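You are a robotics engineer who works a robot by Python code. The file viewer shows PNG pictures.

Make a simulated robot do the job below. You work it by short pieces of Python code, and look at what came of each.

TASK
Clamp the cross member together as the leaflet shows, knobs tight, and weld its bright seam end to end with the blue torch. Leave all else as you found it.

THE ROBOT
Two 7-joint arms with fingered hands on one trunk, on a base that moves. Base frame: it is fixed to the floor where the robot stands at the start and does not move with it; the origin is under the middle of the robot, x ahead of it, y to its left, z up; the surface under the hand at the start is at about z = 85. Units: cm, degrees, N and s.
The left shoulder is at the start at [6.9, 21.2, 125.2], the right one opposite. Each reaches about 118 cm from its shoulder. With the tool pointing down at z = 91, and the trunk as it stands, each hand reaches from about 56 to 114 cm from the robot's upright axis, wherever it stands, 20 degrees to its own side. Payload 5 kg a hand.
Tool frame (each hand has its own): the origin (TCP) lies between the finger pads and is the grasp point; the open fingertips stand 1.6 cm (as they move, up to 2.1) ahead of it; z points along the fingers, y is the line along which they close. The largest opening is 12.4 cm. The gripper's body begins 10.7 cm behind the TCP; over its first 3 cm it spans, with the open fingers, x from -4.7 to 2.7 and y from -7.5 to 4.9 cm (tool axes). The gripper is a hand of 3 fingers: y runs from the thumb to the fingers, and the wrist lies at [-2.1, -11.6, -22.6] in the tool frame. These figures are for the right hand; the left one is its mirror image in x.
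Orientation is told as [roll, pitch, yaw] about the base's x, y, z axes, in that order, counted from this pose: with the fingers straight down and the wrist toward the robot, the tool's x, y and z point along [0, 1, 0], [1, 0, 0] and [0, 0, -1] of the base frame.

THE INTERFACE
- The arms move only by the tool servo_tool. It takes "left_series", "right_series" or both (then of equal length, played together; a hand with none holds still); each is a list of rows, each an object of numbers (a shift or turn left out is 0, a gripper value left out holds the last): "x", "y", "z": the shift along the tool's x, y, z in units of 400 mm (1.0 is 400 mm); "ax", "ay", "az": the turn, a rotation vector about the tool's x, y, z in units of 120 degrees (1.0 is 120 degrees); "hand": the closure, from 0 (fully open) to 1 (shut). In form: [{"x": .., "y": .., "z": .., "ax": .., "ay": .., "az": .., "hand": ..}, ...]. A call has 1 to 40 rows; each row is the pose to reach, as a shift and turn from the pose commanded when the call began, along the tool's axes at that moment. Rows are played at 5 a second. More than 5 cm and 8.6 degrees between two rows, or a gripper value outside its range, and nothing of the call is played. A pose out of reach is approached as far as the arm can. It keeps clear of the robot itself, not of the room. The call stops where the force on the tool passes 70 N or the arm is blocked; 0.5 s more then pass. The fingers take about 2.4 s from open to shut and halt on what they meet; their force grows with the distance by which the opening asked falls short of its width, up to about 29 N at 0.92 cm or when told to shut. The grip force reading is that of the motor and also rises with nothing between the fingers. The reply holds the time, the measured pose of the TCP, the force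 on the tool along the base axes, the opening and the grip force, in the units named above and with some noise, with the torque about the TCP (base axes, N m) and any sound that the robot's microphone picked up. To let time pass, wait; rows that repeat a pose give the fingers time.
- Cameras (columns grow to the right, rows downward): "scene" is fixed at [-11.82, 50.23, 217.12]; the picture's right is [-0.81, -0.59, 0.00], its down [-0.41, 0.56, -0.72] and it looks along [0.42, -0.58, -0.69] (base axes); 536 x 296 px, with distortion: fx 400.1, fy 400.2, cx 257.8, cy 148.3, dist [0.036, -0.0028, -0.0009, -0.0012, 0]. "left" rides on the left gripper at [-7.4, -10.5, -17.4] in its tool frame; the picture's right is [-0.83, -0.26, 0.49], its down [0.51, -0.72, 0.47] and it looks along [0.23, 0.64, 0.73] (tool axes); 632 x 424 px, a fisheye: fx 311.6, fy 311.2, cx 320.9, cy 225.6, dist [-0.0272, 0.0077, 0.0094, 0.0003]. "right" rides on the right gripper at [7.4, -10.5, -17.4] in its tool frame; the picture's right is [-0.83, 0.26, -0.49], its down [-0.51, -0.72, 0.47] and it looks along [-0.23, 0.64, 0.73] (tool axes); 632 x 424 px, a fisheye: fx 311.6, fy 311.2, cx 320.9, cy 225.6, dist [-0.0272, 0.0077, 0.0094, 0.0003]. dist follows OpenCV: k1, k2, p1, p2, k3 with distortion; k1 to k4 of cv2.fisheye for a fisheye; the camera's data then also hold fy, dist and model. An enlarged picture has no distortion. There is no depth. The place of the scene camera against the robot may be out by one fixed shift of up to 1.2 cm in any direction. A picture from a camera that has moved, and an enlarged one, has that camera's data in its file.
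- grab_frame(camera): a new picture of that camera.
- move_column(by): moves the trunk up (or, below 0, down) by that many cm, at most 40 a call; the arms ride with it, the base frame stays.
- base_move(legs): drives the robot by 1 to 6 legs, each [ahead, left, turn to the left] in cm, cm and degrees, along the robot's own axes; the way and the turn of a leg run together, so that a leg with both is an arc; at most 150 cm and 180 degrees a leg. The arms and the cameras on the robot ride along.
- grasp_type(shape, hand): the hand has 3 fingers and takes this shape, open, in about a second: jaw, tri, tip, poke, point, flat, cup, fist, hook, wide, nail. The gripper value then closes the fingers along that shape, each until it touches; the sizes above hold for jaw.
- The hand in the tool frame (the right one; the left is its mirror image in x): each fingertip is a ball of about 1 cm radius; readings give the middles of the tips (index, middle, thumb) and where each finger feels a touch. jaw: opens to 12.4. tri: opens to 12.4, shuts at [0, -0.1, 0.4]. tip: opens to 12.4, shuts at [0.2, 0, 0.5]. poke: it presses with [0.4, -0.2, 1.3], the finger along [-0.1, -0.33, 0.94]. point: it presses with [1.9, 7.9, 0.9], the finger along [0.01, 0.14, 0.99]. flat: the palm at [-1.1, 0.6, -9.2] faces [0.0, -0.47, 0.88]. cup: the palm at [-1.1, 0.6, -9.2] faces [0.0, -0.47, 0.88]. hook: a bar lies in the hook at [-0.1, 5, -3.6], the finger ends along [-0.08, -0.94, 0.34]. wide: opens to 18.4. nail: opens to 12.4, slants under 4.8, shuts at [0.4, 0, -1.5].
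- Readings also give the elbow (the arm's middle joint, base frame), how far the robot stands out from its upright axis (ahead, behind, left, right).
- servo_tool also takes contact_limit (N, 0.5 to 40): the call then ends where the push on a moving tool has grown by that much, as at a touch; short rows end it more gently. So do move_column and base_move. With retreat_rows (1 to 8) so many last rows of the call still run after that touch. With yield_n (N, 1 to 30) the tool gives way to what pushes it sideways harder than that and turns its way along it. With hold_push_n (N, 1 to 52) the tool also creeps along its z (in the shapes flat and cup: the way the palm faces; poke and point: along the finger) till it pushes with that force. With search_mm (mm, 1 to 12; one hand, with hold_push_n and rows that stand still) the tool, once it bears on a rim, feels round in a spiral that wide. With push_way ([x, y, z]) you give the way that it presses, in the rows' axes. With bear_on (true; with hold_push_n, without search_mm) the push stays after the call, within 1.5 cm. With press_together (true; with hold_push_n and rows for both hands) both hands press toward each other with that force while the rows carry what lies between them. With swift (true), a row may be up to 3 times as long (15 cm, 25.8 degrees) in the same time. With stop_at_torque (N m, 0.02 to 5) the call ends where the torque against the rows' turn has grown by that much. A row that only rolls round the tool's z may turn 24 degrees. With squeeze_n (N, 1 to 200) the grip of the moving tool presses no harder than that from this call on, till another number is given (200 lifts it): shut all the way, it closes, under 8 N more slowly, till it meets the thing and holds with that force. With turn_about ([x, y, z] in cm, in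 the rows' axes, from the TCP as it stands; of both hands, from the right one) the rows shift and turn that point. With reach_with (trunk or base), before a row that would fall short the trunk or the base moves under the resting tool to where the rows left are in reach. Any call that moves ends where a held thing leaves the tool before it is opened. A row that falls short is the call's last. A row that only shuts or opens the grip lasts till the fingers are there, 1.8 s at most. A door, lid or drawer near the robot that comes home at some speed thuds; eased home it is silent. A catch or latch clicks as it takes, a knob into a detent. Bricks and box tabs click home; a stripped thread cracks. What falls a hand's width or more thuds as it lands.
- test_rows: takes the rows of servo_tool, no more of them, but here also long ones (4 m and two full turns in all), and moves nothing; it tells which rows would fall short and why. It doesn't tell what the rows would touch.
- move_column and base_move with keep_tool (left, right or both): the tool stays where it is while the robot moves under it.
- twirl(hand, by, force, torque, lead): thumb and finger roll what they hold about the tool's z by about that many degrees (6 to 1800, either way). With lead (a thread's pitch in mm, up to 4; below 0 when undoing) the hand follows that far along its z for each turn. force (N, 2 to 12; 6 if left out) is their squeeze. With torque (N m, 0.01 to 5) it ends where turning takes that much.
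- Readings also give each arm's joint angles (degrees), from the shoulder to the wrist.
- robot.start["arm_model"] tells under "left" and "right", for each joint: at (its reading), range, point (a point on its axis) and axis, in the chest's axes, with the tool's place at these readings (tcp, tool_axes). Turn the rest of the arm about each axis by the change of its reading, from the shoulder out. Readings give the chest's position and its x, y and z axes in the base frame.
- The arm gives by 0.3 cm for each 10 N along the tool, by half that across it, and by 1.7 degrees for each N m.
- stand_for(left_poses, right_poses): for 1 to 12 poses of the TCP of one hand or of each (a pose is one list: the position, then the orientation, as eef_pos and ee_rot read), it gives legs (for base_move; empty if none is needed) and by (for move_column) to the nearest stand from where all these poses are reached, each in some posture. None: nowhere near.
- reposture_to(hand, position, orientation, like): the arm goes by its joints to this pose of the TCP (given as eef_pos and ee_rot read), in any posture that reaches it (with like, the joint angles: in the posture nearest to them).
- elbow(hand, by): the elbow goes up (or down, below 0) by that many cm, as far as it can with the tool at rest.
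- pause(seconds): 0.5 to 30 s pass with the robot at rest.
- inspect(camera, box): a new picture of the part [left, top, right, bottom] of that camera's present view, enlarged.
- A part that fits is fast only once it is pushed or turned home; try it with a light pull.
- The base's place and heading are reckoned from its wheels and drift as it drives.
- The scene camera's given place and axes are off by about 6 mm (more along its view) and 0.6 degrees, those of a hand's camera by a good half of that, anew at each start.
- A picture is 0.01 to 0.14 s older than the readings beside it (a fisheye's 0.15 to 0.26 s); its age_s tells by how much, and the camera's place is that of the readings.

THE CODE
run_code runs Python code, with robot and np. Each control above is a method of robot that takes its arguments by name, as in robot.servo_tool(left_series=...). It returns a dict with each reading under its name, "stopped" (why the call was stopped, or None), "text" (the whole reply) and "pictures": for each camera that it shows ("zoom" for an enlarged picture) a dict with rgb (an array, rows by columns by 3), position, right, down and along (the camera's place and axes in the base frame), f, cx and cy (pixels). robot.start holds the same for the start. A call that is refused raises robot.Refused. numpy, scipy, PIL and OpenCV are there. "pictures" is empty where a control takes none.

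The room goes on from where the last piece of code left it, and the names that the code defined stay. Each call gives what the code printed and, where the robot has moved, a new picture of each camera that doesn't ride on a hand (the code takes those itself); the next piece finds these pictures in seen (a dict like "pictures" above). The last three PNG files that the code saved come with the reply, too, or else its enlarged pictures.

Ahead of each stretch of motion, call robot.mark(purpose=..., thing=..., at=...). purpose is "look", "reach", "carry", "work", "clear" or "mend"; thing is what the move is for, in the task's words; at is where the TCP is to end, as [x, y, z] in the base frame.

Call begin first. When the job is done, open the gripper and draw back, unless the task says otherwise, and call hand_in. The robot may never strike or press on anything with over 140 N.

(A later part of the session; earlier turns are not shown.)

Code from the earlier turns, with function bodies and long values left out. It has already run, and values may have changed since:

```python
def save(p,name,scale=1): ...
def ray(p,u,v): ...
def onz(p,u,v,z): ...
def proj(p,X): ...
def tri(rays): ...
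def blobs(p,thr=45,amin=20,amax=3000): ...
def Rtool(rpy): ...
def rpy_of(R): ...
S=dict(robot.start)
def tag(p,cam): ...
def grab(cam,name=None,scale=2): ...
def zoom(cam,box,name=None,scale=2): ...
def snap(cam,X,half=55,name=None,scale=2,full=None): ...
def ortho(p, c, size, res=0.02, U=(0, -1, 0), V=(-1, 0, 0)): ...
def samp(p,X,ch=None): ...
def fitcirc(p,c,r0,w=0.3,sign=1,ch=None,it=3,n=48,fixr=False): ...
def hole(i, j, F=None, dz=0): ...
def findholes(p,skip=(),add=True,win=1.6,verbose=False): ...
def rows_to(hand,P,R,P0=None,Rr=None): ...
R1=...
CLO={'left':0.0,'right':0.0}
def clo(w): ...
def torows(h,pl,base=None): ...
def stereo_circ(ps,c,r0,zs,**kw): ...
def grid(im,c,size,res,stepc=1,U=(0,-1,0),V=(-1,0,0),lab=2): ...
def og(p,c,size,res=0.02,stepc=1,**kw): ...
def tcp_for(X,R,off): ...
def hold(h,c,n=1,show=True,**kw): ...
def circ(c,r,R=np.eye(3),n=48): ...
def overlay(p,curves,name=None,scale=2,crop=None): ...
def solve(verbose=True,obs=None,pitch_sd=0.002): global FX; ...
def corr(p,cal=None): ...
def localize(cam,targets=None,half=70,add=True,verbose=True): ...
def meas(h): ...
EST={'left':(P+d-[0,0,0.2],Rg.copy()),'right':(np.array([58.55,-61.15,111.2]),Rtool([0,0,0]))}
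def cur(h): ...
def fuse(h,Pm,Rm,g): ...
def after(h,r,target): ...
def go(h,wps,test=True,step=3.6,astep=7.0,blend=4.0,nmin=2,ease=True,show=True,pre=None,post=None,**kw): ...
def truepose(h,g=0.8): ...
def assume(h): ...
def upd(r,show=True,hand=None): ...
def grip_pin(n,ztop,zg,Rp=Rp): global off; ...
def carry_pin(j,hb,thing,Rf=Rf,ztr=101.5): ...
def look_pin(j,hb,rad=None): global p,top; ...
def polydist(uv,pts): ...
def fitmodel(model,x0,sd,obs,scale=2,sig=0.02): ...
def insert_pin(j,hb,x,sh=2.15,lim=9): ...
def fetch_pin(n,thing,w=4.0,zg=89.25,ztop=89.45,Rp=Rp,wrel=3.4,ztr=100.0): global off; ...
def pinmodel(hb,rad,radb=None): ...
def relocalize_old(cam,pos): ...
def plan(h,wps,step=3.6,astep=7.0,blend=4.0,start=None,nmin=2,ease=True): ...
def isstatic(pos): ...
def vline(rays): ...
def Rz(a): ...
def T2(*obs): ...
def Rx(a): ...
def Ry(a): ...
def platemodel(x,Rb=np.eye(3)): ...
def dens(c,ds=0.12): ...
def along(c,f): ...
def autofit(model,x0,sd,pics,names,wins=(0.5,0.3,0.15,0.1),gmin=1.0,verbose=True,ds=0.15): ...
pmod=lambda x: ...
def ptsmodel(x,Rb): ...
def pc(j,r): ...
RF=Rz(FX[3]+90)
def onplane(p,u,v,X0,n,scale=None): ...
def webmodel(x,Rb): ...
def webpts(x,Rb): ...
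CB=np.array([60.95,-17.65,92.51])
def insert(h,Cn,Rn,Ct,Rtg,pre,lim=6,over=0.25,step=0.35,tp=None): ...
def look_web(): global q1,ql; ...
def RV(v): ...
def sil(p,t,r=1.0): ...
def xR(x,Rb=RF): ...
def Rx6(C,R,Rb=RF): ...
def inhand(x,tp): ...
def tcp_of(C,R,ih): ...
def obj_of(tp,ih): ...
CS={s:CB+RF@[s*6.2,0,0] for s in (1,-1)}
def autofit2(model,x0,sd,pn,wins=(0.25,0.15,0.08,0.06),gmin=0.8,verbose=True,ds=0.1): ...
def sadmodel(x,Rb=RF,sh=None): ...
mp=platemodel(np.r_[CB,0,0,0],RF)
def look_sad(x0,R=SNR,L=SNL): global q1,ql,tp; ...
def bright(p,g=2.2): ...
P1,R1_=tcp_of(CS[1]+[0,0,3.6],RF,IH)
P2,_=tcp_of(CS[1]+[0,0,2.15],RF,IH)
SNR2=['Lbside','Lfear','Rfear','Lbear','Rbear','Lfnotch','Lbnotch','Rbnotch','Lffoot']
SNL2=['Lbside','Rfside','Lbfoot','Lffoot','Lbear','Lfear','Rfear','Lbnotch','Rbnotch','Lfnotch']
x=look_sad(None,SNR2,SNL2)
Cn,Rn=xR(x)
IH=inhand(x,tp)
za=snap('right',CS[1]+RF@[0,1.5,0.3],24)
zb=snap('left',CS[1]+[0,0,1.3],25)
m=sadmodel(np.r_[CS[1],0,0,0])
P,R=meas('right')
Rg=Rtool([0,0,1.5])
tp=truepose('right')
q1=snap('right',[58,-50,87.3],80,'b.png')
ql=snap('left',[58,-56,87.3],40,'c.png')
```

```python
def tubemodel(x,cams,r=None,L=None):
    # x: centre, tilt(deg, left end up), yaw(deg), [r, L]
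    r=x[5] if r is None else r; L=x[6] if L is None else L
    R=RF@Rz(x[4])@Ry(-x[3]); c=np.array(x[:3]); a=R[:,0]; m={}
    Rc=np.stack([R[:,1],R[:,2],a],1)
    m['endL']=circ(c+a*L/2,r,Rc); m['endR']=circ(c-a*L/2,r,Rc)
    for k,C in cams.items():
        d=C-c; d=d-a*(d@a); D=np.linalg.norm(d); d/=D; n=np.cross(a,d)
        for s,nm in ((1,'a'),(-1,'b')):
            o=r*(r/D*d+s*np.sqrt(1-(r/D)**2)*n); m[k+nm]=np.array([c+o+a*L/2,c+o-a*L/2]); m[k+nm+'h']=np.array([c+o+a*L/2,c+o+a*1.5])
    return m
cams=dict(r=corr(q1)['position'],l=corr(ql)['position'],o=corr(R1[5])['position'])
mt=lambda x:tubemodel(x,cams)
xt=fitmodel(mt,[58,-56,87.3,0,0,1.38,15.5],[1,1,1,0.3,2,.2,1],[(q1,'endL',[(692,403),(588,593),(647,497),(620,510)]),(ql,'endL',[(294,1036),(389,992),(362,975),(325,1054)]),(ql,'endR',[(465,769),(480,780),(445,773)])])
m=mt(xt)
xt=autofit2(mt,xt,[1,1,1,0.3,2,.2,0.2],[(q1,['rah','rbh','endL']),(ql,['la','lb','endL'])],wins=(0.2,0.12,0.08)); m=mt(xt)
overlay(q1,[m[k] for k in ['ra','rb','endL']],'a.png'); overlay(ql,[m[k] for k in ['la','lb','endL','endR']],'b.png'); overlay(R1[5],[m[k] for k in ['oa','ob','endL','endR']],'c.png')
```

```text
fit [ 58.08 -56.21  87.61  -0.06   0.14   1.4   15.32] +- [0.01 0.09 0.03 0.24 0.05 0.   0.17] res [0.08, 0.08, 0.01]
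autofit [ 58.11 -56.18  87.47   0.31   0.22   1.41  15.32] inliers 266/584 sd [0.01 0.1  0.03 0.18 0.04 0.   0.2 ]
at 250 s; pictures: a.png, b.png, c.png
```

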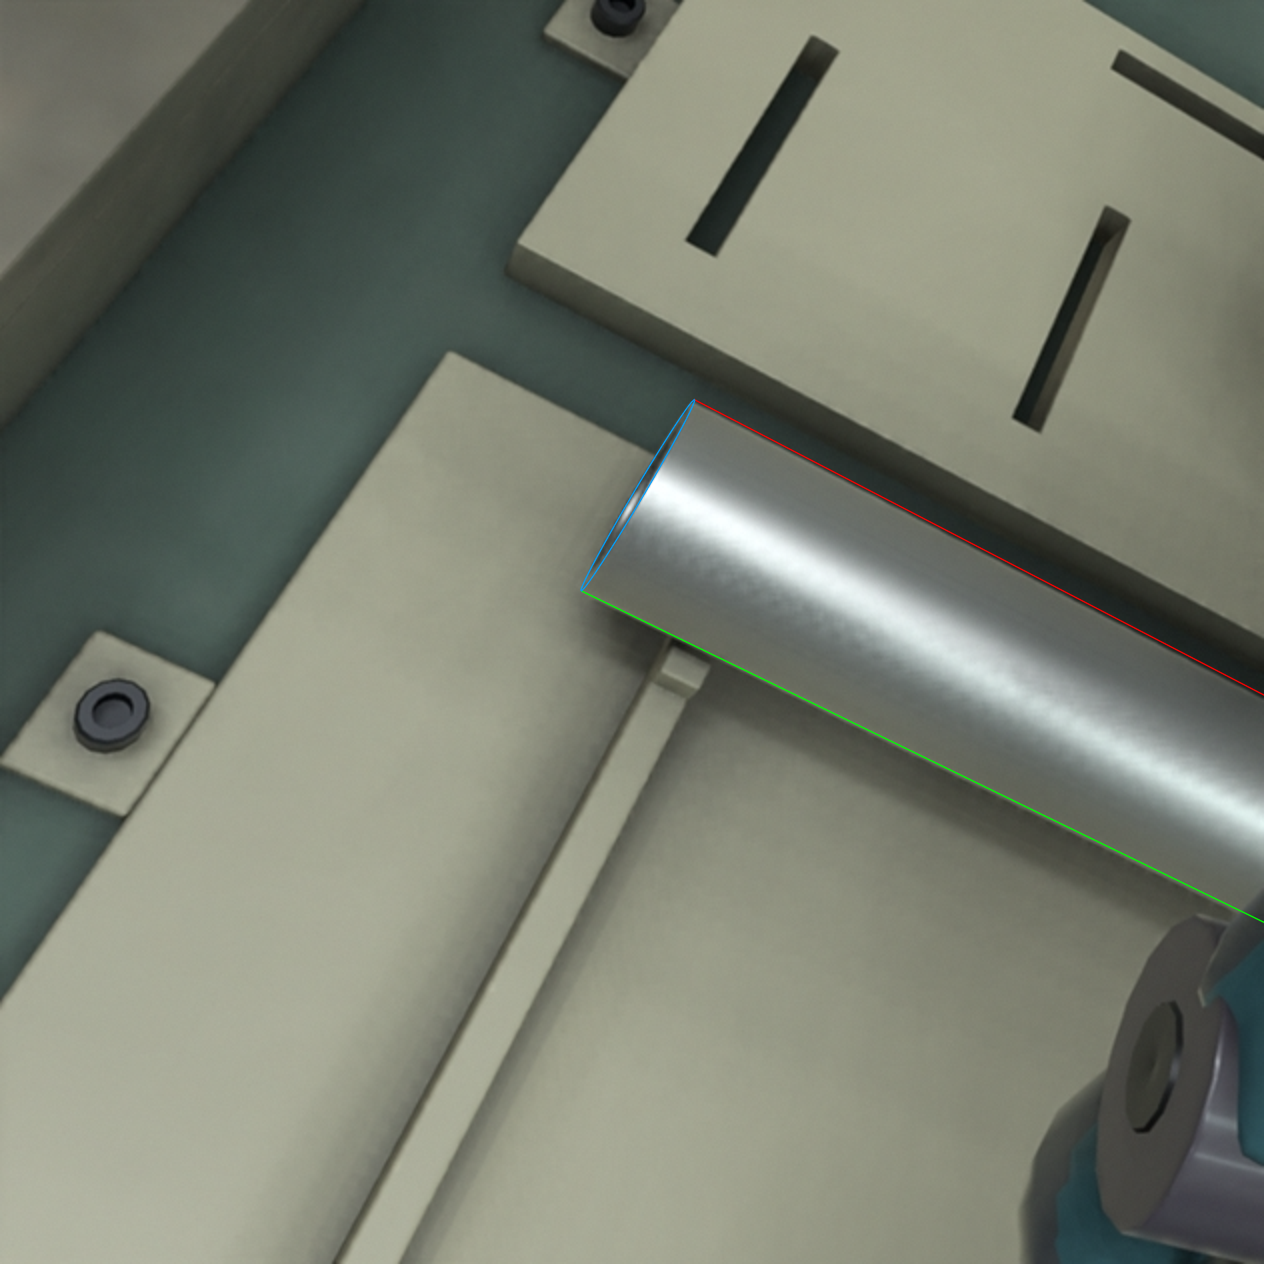

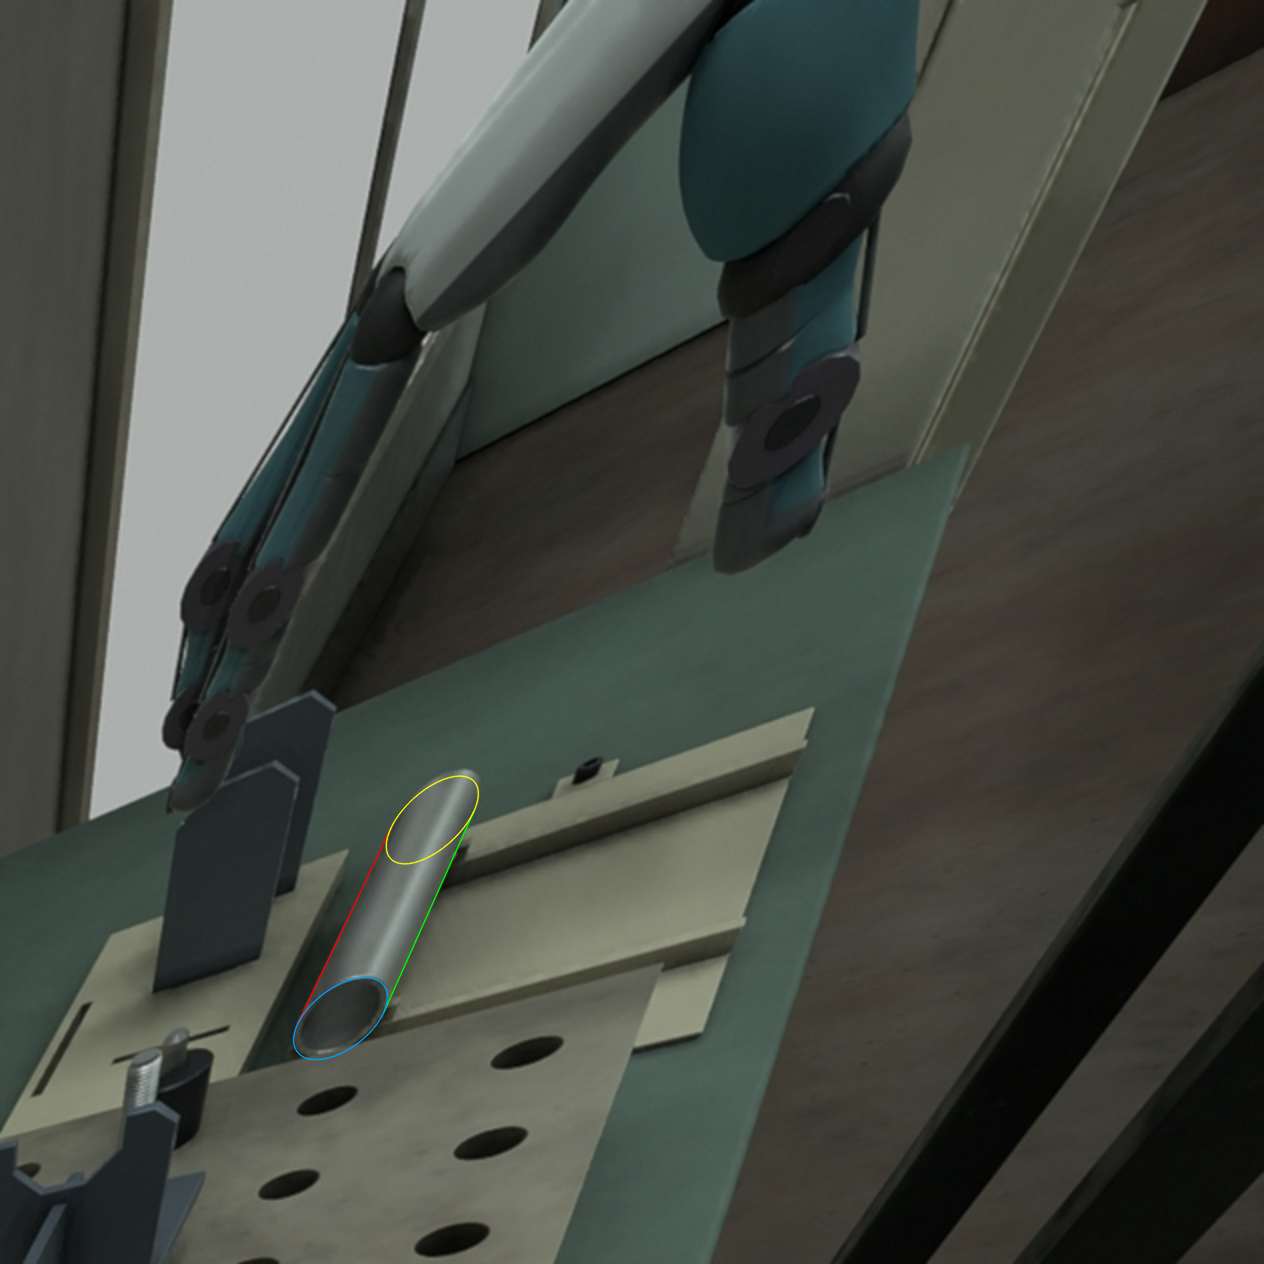

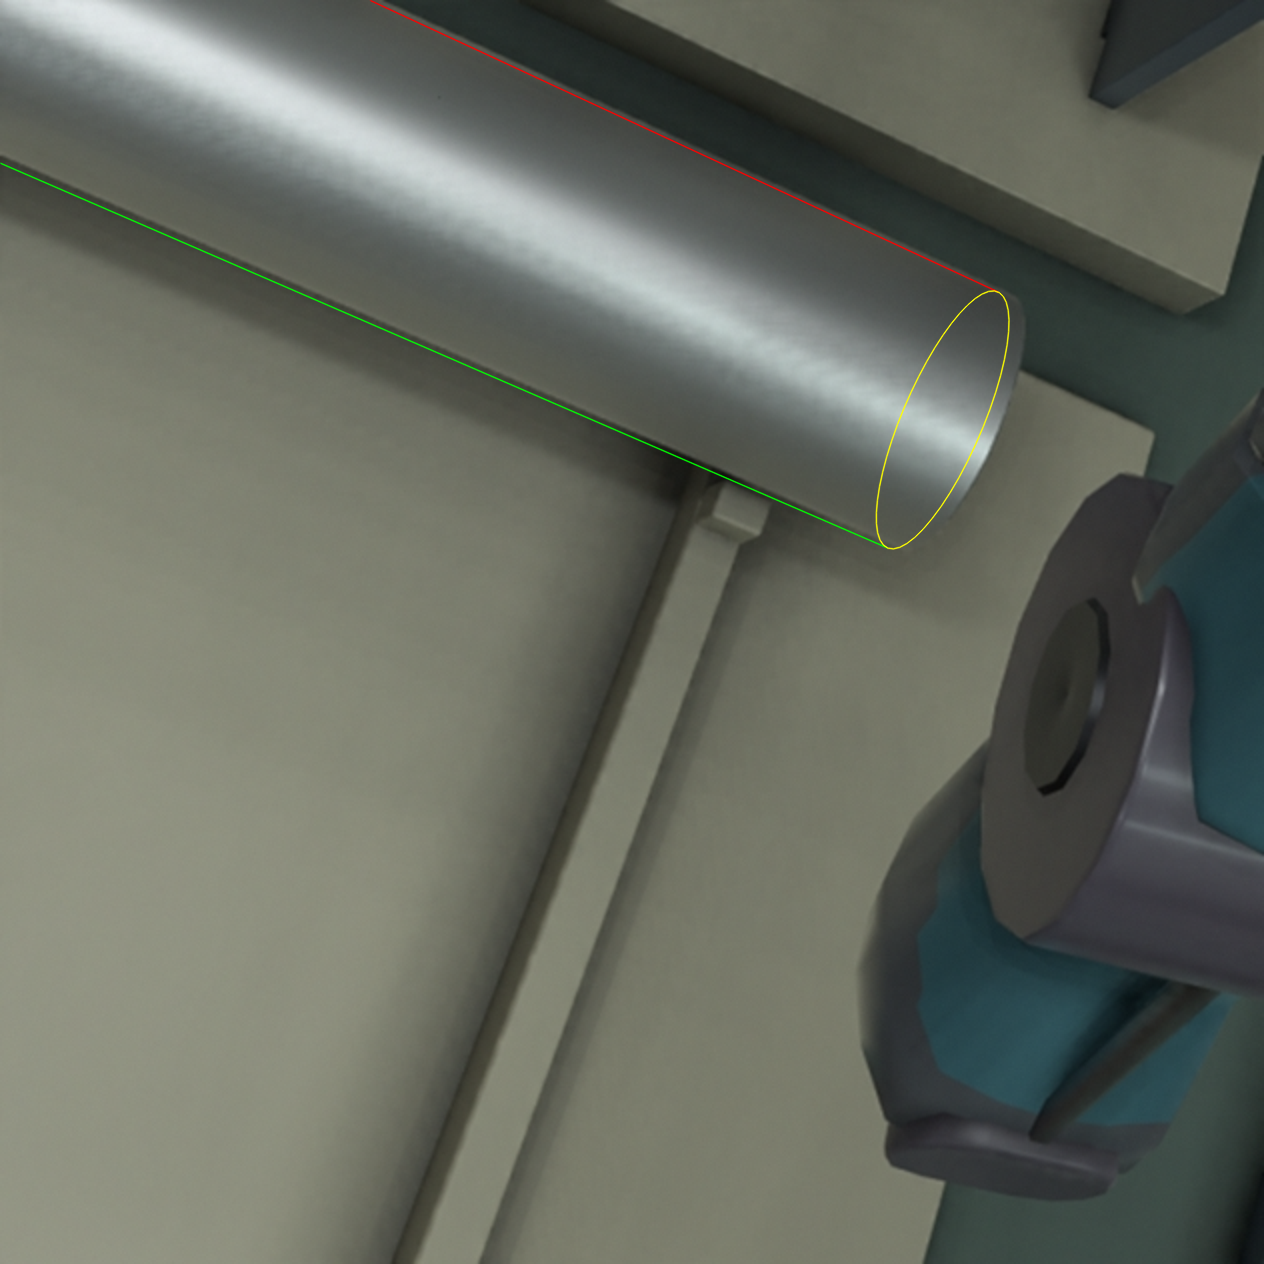

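```python
EST['right']=tp
CT=np.array([58.09,-56.24,87.55]); Rg=Rtool([0,0,1.6]); Pg=CT+RF@[0.8,0,0.5]
r=go('right',[(Pg+[0,0,5.5],Rg,clo(7)),(Pg+[0,0,2.3],Rg,clo(4.3)),(Pg,Rg,clo(4.1))],step=1.8,blend=1.0,ease=1,contact_limit=8)
if r['stopped'] is None:
    r=hold('right',1,4,squeeze_n=14)
    localize('right',add=False); tp=truepose('right'); print(tp[0],rpy_of(tp[1]))
    q1=snap('right',CT+[0,4,0],110,'a.png')
```

```text
right pos [57.91, -55.54, 88.06] rot [0.4, 0.1, 1.6] F [0.8, 0.4, -0.4] T [-0.01, 0.0, 0.0] w 4.12 gf 0.0 elb [2.07, -62.43, 112.27] | t 255.6
right pos [57.93, -55.54, 88.02] rot [0.4, 0.1, 1.5] F [0.69, 0.12, 0.18] T [0.02, -0.01, -0.01] w 2.38 gf 14.4 elb [2.17, -62.69, 112.07] | t 257.4
   > right_touch: [[0.96, 1.35, 0.46], [-1.45, 1.38, 0.4], [0.05, -1.47, 0.39]]
localized right 7 holes; dev [ 0.11  0.06 -0.04 -0.03  0.03 -0.09] err 0.003
[ 58.01 -55.41  88.06] [0.43 0.07 1.59]
at 257 s; pictures: scene, a.png
```

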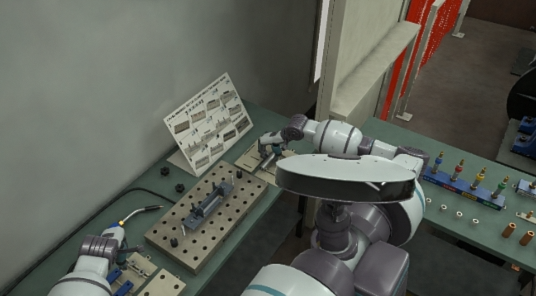

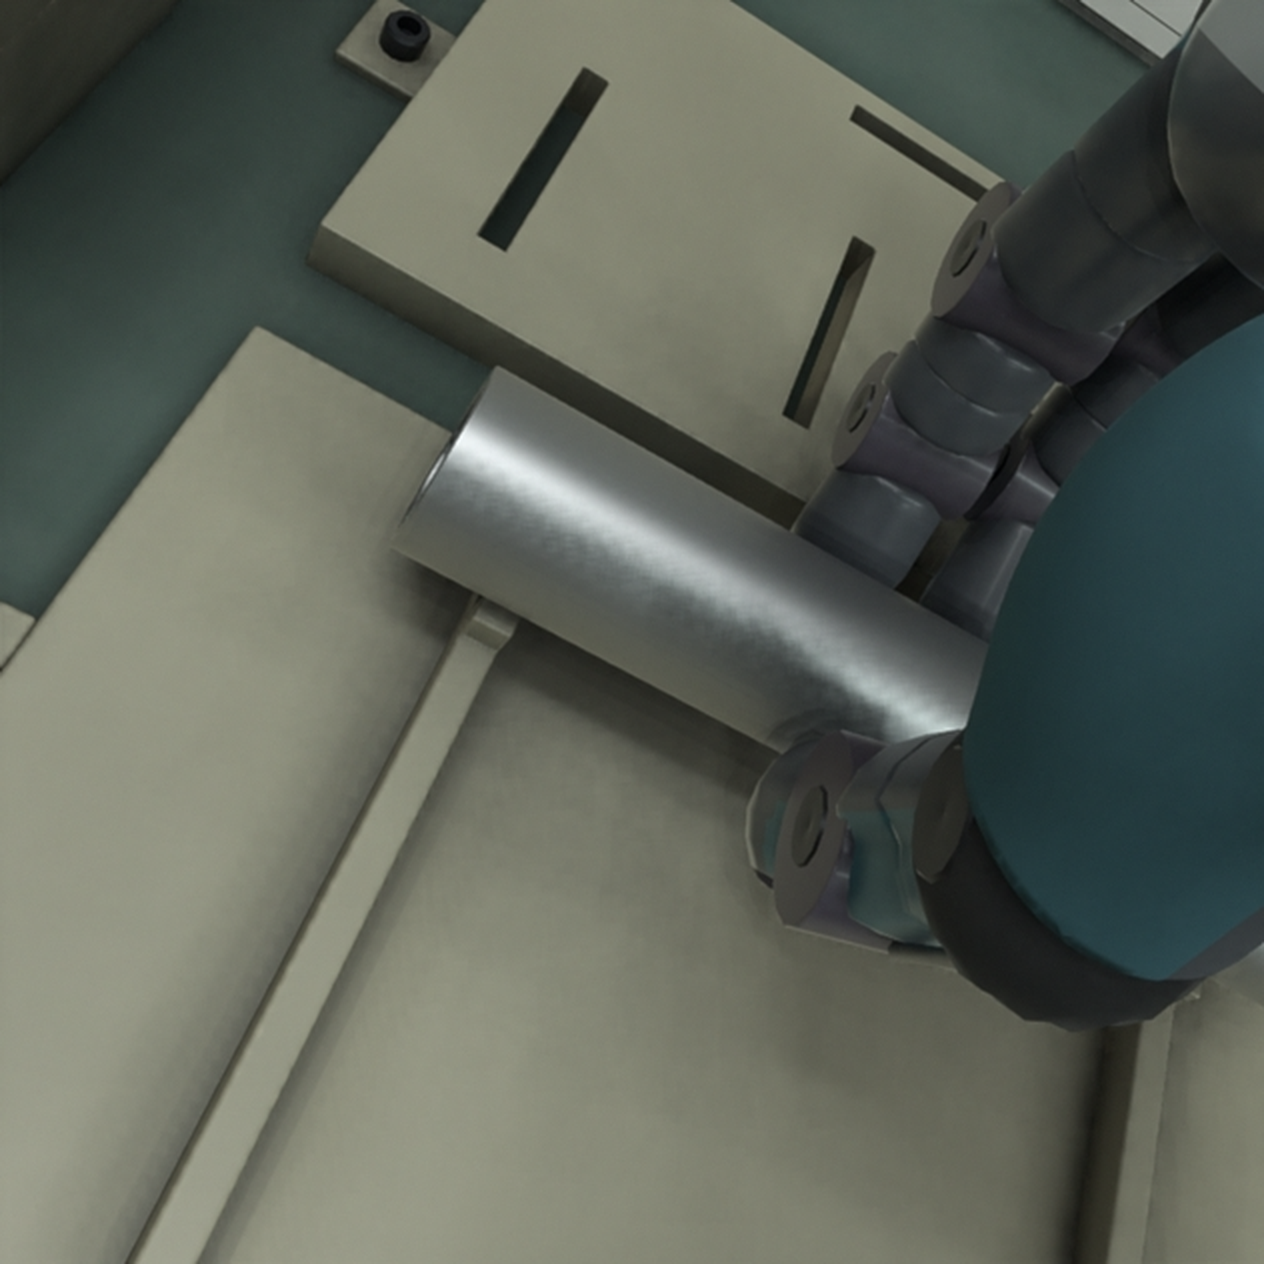

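```python
EST['right']=tp; Pt,Rt=tp
IH=inhand(np.r_[CT,0,0,0.2],tp)
CTS=CB+[0,0,5.40]
Ph,Rh=tcp_of(CTS+[0,0,1.7],RF,IH); print(Ph,rpy_of(Rh))
robot.mark(purpose='carry',thing='tube',at=list(map(float,Ph-[0,0,1.7])))
r=go('right',[(Pt+[0,0,1.5],Rt)],step=0.8,ease=False)
if r['stopped'] is None and S['right_gripper_width']>2.0:
    r=go('right',[([Pt[0],Pt[1],97],Rt),([59.5,-42,102.3],Rh),(Ph+[0,-3,2.6],Rh),(Ph+[0,0,1.8],Rh),(Ph,Rh)],step=2.9,blend=3)
    localize('right',add=False); localize('left',add=False); tp=truepose('right'); x0=obj_of(tp,IH); print(tp[0],x0)
    q1=snap('right',x0[:3]+[0,5,-1],90); ql=snap('left',x0[:3]+[0,3,-0.5],40); qr=snap('right',x0[:3]+[0,-7,-1],60)
    cams=dict(r=corr(q1)['position'],l=corr(ql)['position']); mt=lambda x:tubemodel(x,cams,1.40,15.4)
    xt=autofit2(mt,np.r_[x0[:3],0,0],[.3,.3,.3,3,3],[(q1,['rah','rbh','endL']),(ql,['lah','lbh','endL'])],wins=(0.3,0.2,0.12,0.08)); m=mt(xt)
    overlay(q1,[m[k] for k in ['ra','rb','endL']],'a.png'); overlay(ql,[m[k] for k in ['la','lb','endL','endR']],'b.png'); overlay(qr,[m[k] for k in ['ra','rb','endR']],'c.png')
    print((xt[:3]-CTS)@RF)
```

```text
[ 60.87 -16.82 100.12] [0.43 0.07 1.39]
right pos [57.96, -55.33, 89.63] rot [0.5, 0.1, 1.5] F [0.3, 0.4, -1.5] T [-0.01, -0.01, 0.0] w 2.36 gf 14.2 elb [2.44, -62.99, 113.0] | t 258.1
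   > right_touch: [[0.87, 1.31, 0.45], [-1.47, 1.28, 0.39], [0.05, -1.53, 0.31]]
right pos [60.82, -16.79, 100.1] rot [0.3, 0.3, 1.7] F [0.7, -0.3, -1.4] T [0.0, -0.01, 0.02] w 2.3 gf 14.0 elb [22.45, -48.65, 103.18] | t 262.5
   > right_touch: [[0.89, 1.27, 0.42], [-1.52, 1.25, 0.46], [0.13, -1.49, 0.36]]
localized right 17 holes; dev [-0.01  0.   -0.05 -0.04 -0.06  0.05] err 0.002
localized left 33 holes; dev [ 0.04  0.02 -0.01 -0.05  0.07  0.02] err 0.003
[ 60.83 -16.83 100.17] [ 60.91 -17.66  99.66  -0.2    0.18   0.26]
autofit [ 60.73 -17.62  99.6    1.16  -0.44] inliers 370/421 sd [0.02 0.01 0.03 0.24 0.14]
[0.04 0.22 1.69]
at 262 s; pictures: scene, a.png, b.png, c.png
```

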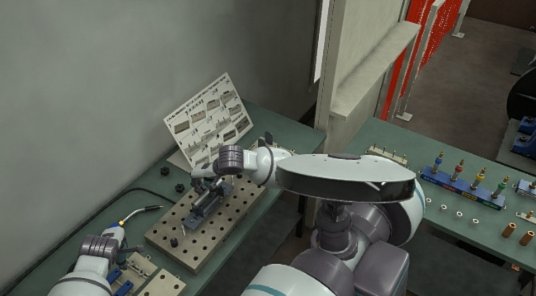

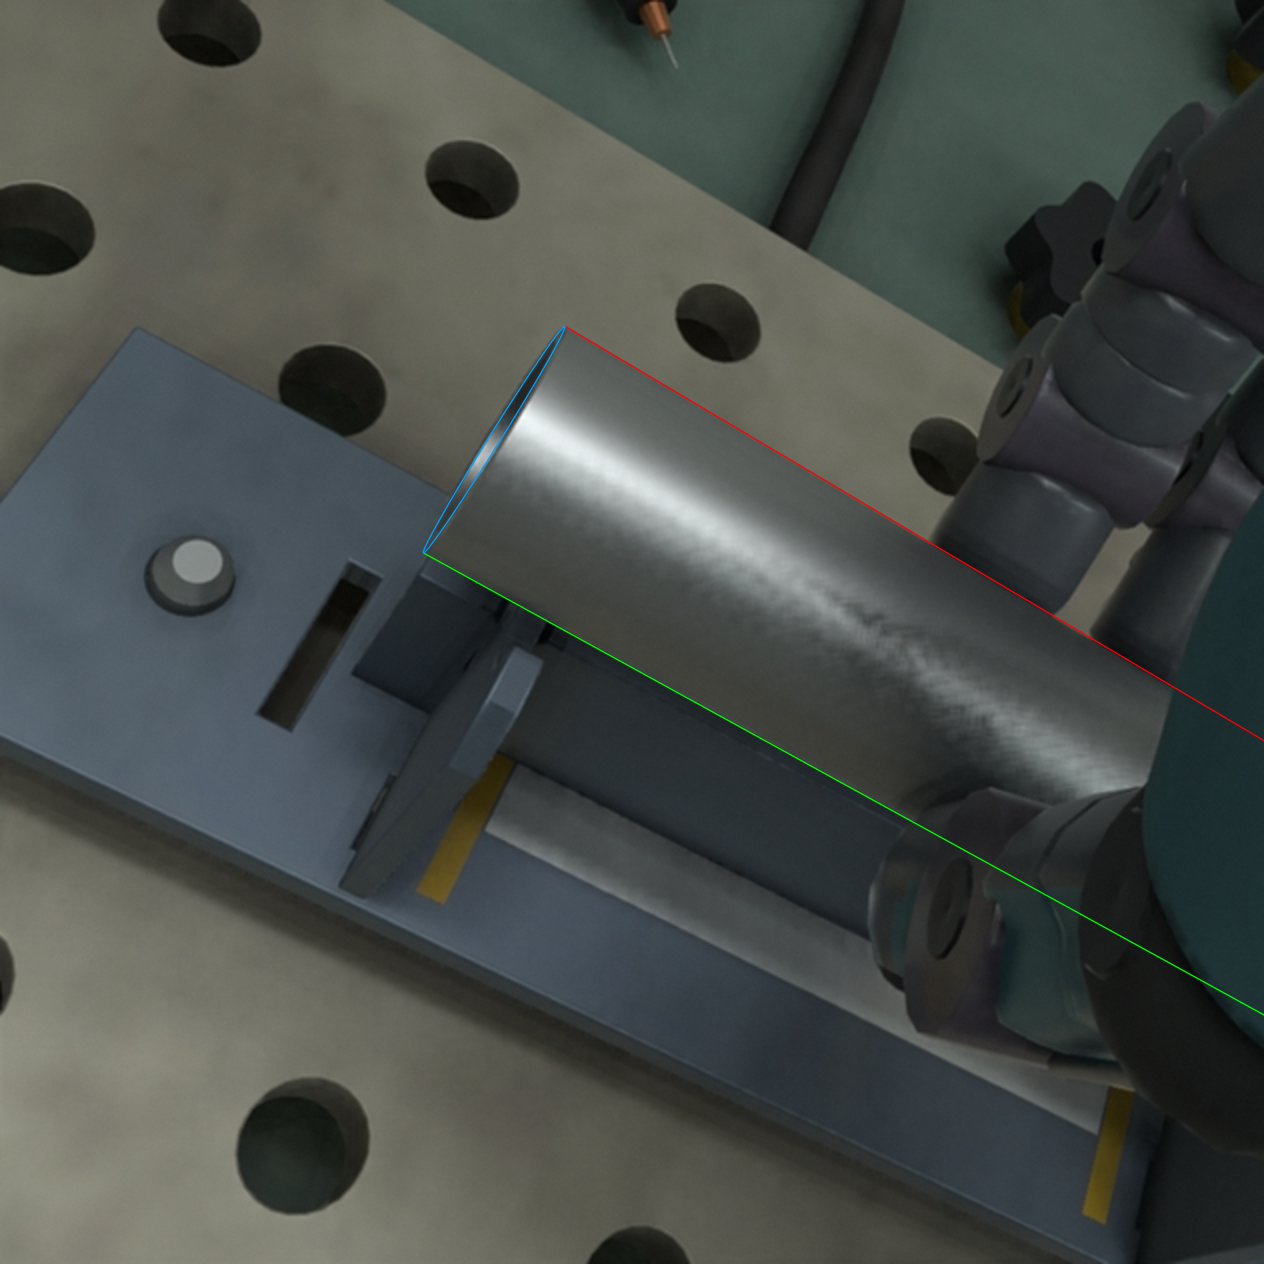

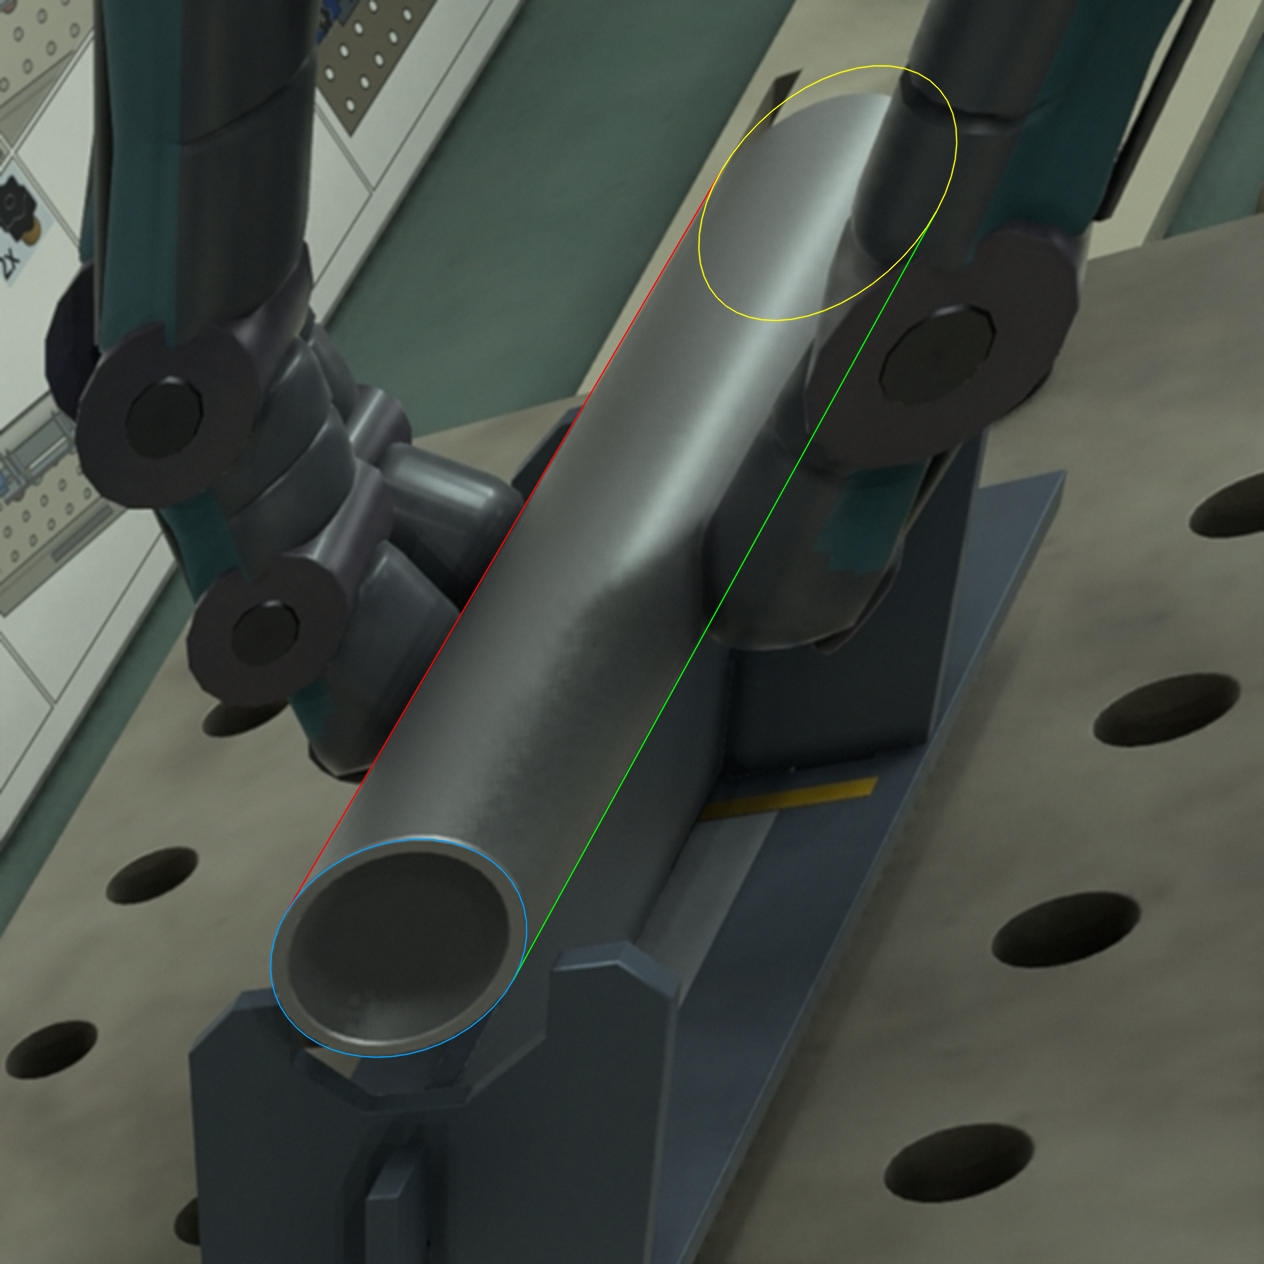

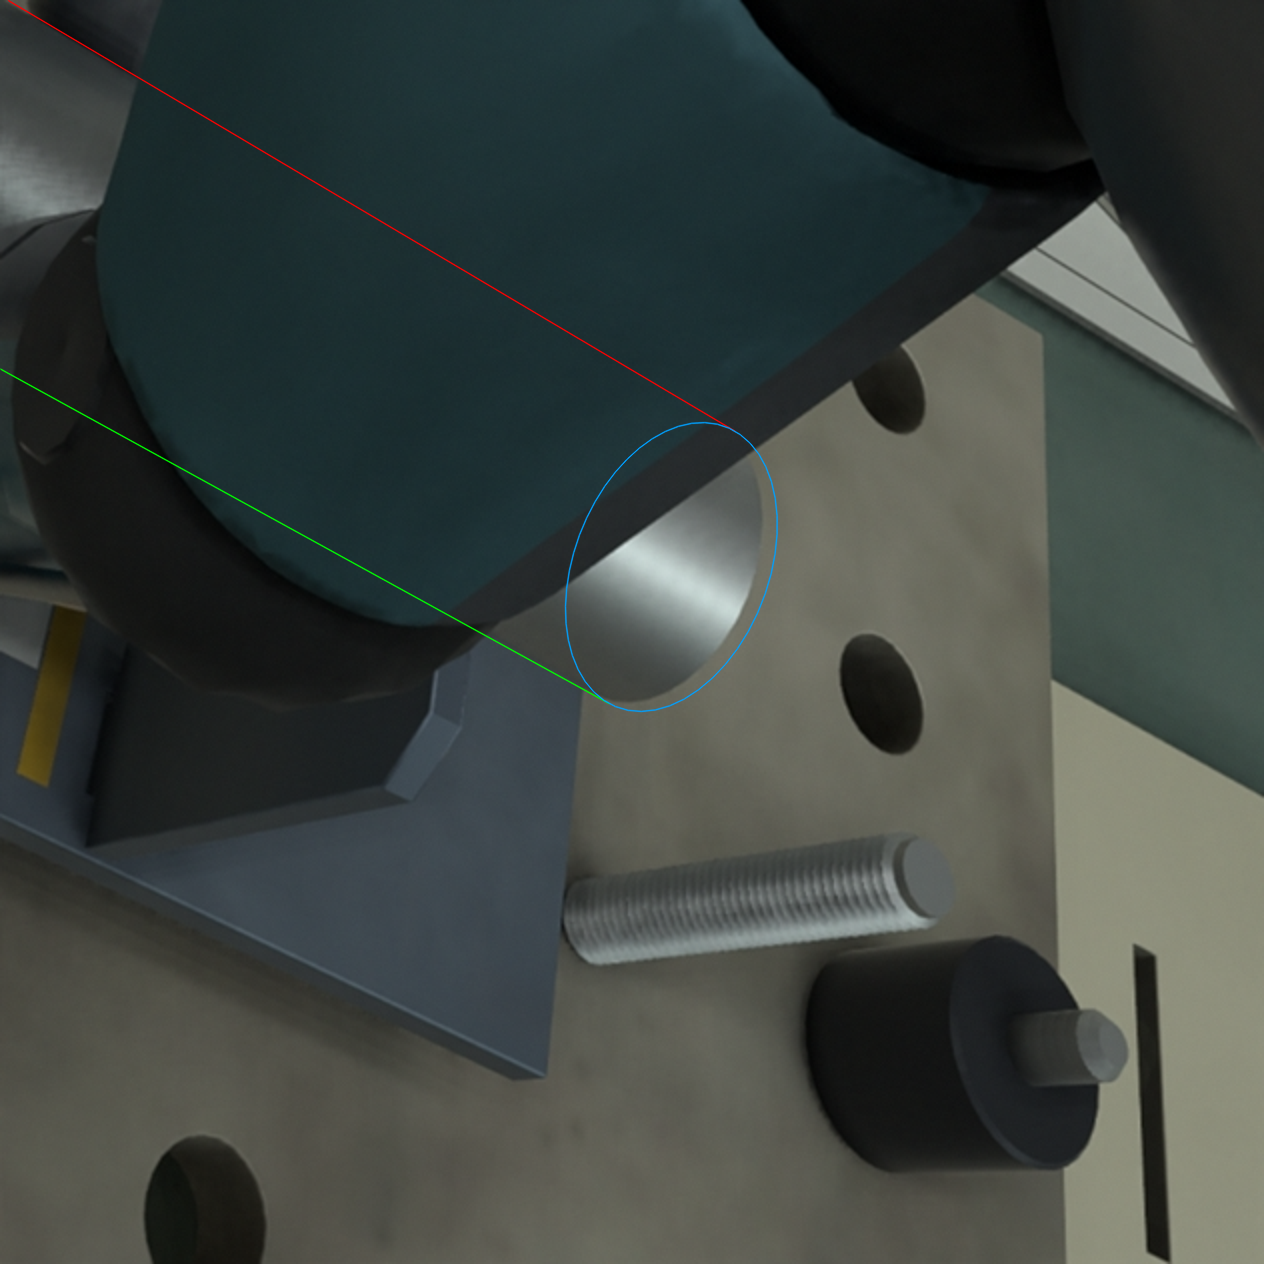

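```python
mt=lambda x:tubemodel(x,cams)
ob=[(qr,'endR',[(762,510),(741,620),(690,686),(630,702)]),(ql,'endR',[(800,110),(850,95),(885,96),(750,143)]),(ql,'endL',[(271,965),(420,836),(527,930),(380,1055)]),(q1,'endL',[(566,327),(424,553),(497,456),(480,442)]),
    (q1,'ra',[(700,404),(900,521),(1150,672)]),(q1,'rb',[(600,649),(800,759),(880,803)])]
ob=[(p,n,pts) for p,n,pts in ob if n.startswith('end')]
xt=fitmodel(mt,np.r_[xt[:5],1.4,15.3],[.3,.3,.3,3,3,.05,.5],ob)
xt=autofit2(mt,xt,[.03,.02,.03,.3,3,.02,.03],[(q1,['rah','rbh','endL']),(ql,['lah','lbh','endL'])],wins=(0.1,0.08)); m=mt(xt)
print((xt[:3]-CTS)@RF)
overlay(ql,[m[k] for k in ['la','lb','endL','endR']],'b.png'); overlay(qr,[m[k] for k in ['ra','rb','endR']],'c.png')
```

```text
fit [ 60.82 -17.7   99.44   2.47   0.26   1.39  15.56] +- [0.01 0.01 0.01 0.06 0.06 0.01 0.03] res [0.04, 0.02, 0.01, 0.02]
autofit [ 60.8  -17.7   99.46   2.37   0.18   1.4   15.56] inliers 363/420 sd [0.01 0.01 0.02 0.14 0.1  0.   0.02]
[-0.05  0.15  1.55]
at 262 s; pictures: b.png, c.png
```

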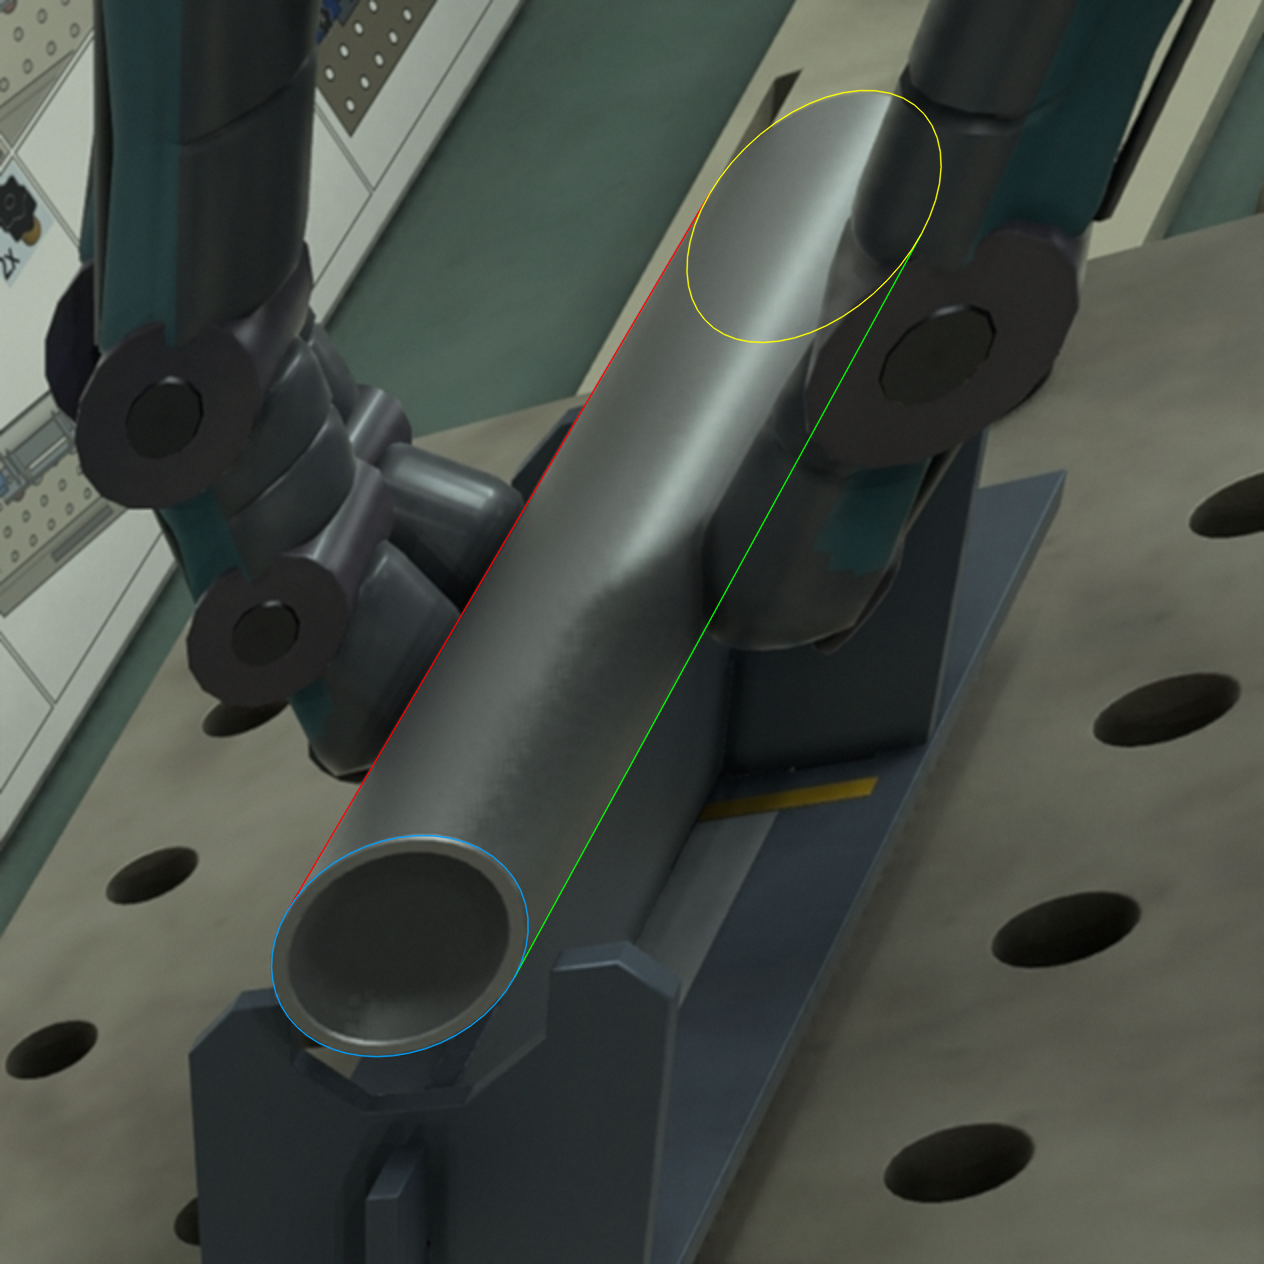

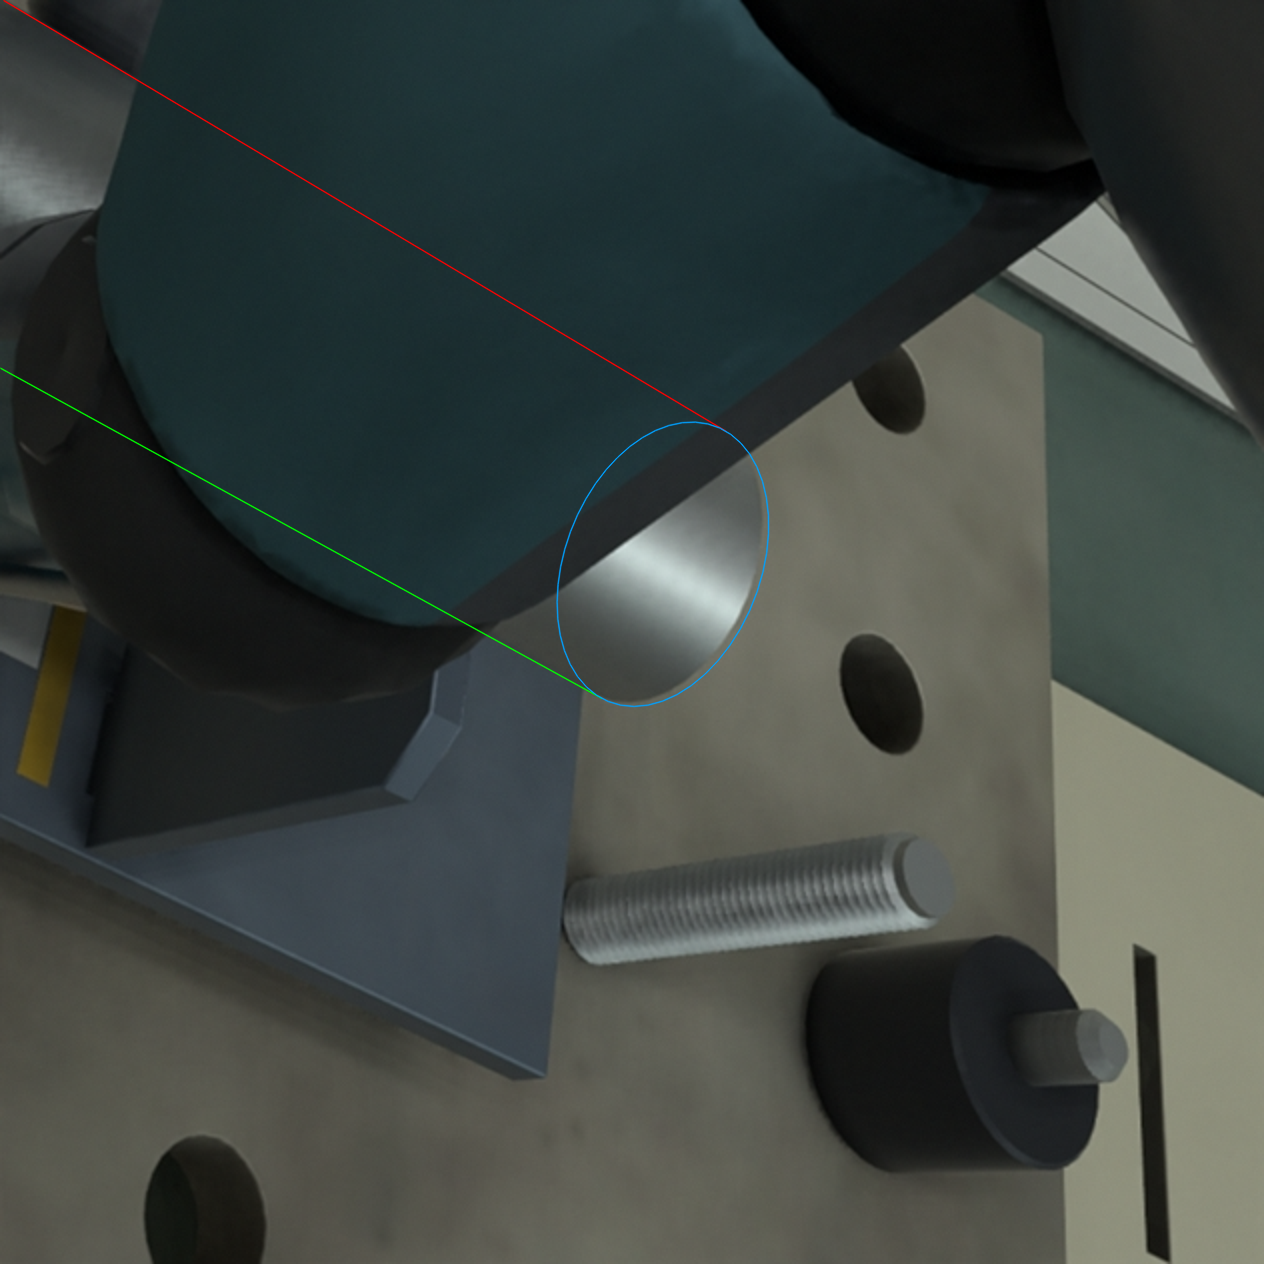

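```python
Cn=xt[:3]; Rn=RF@Rz(xt[4])@Ry(-xt[3]); IH=inhand(Rx6(Cn,Rn),tp)
r,Pf,Rf=insert('right',Cn,Rn,CTS+RF@[0.02,0,0],RF,pre=1.0,lim=5,over=0.3,step=0.3,tp=tp)
localize('right',add=False); localize('left',add=False); tp=truepose('right'); x0=obj_of(tp,IH); print(tp[0],x0)
q1=snap('right',x0[:3]+[0,5,-1],90); ql=snap('left',x0[:3]+[0,3,-0.5],40); qr=snap('right',x0[:3]+[0,-7,-1],60)
cams=dict(r=corr(q1)['position'],l=corr(ql)['position']); mt=lambda x:tubemodel(x,cams,1.39,15.52)
xt=autofit2(mt,np.r_[CTS,0,0],[.3,.1,.1,0.3,0.3],[(q1,['rah','rbh','endL']),(ql,['lah','lbh','endL'])],wins=(0.2,0.12,0.08)); m=mt(xt)
overlay(q1,[m[k] for k in ['ra','rb','endL']],'a.png'); overlay(ql,[m[k] for k in ['la','lb','endL','endR']],'b.png'); overlay(qr,[m[k] for k in ['ra','rb','endR']],'c.png')
print((xt[:3]-CTS)@RF)
```

```text
shift [ 0.14  0.07 -1.55] turn [-2.37 -0.06 -0.18]
right pos [61.05, -16.76, 98.55] rot [-2.1, -0.1, 0.9] F [-0.3, -0.2, -0.1] T [0.01, -0.02, 0.01] w 2.3 gf 14.0 elb [22.7, -48.38, 102.79] | t 264.8
   > right_touch: [[0.86, 1.28, 0.43], [-1.43, 1.25, 0.53], [0.14, -1.5, 0.38]]
   > stopped in row 8 (right hand): the force on the tool changed by as much as was asked; the commanded pose now lies on the row's line, as far along as the tool got
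short by [ 0.07 -0.03 -0.04]
localized right 16 holes; dev [ 0.08 -0.06  0.   -0.04  0.06 -0.04] err 0.003
localized left 33 holes; dev [ 0.1   0.03  0.06 -0.04  0.03  0.02] err 0.003
[ 61.01 -16.66  98.55] [ 60.98 -17.56  97.87   0.1   -0.4   -0.52]
autofit [ 60.99 -17.6   97.92  -0.12  -0.32] inliers 347/413 sd [0.01 0.01 0.02 0.19 0.12]
[ 0.04 -0.04  0.01]
at 265 s; pictures: scene, a.png, b.png, c.png
```

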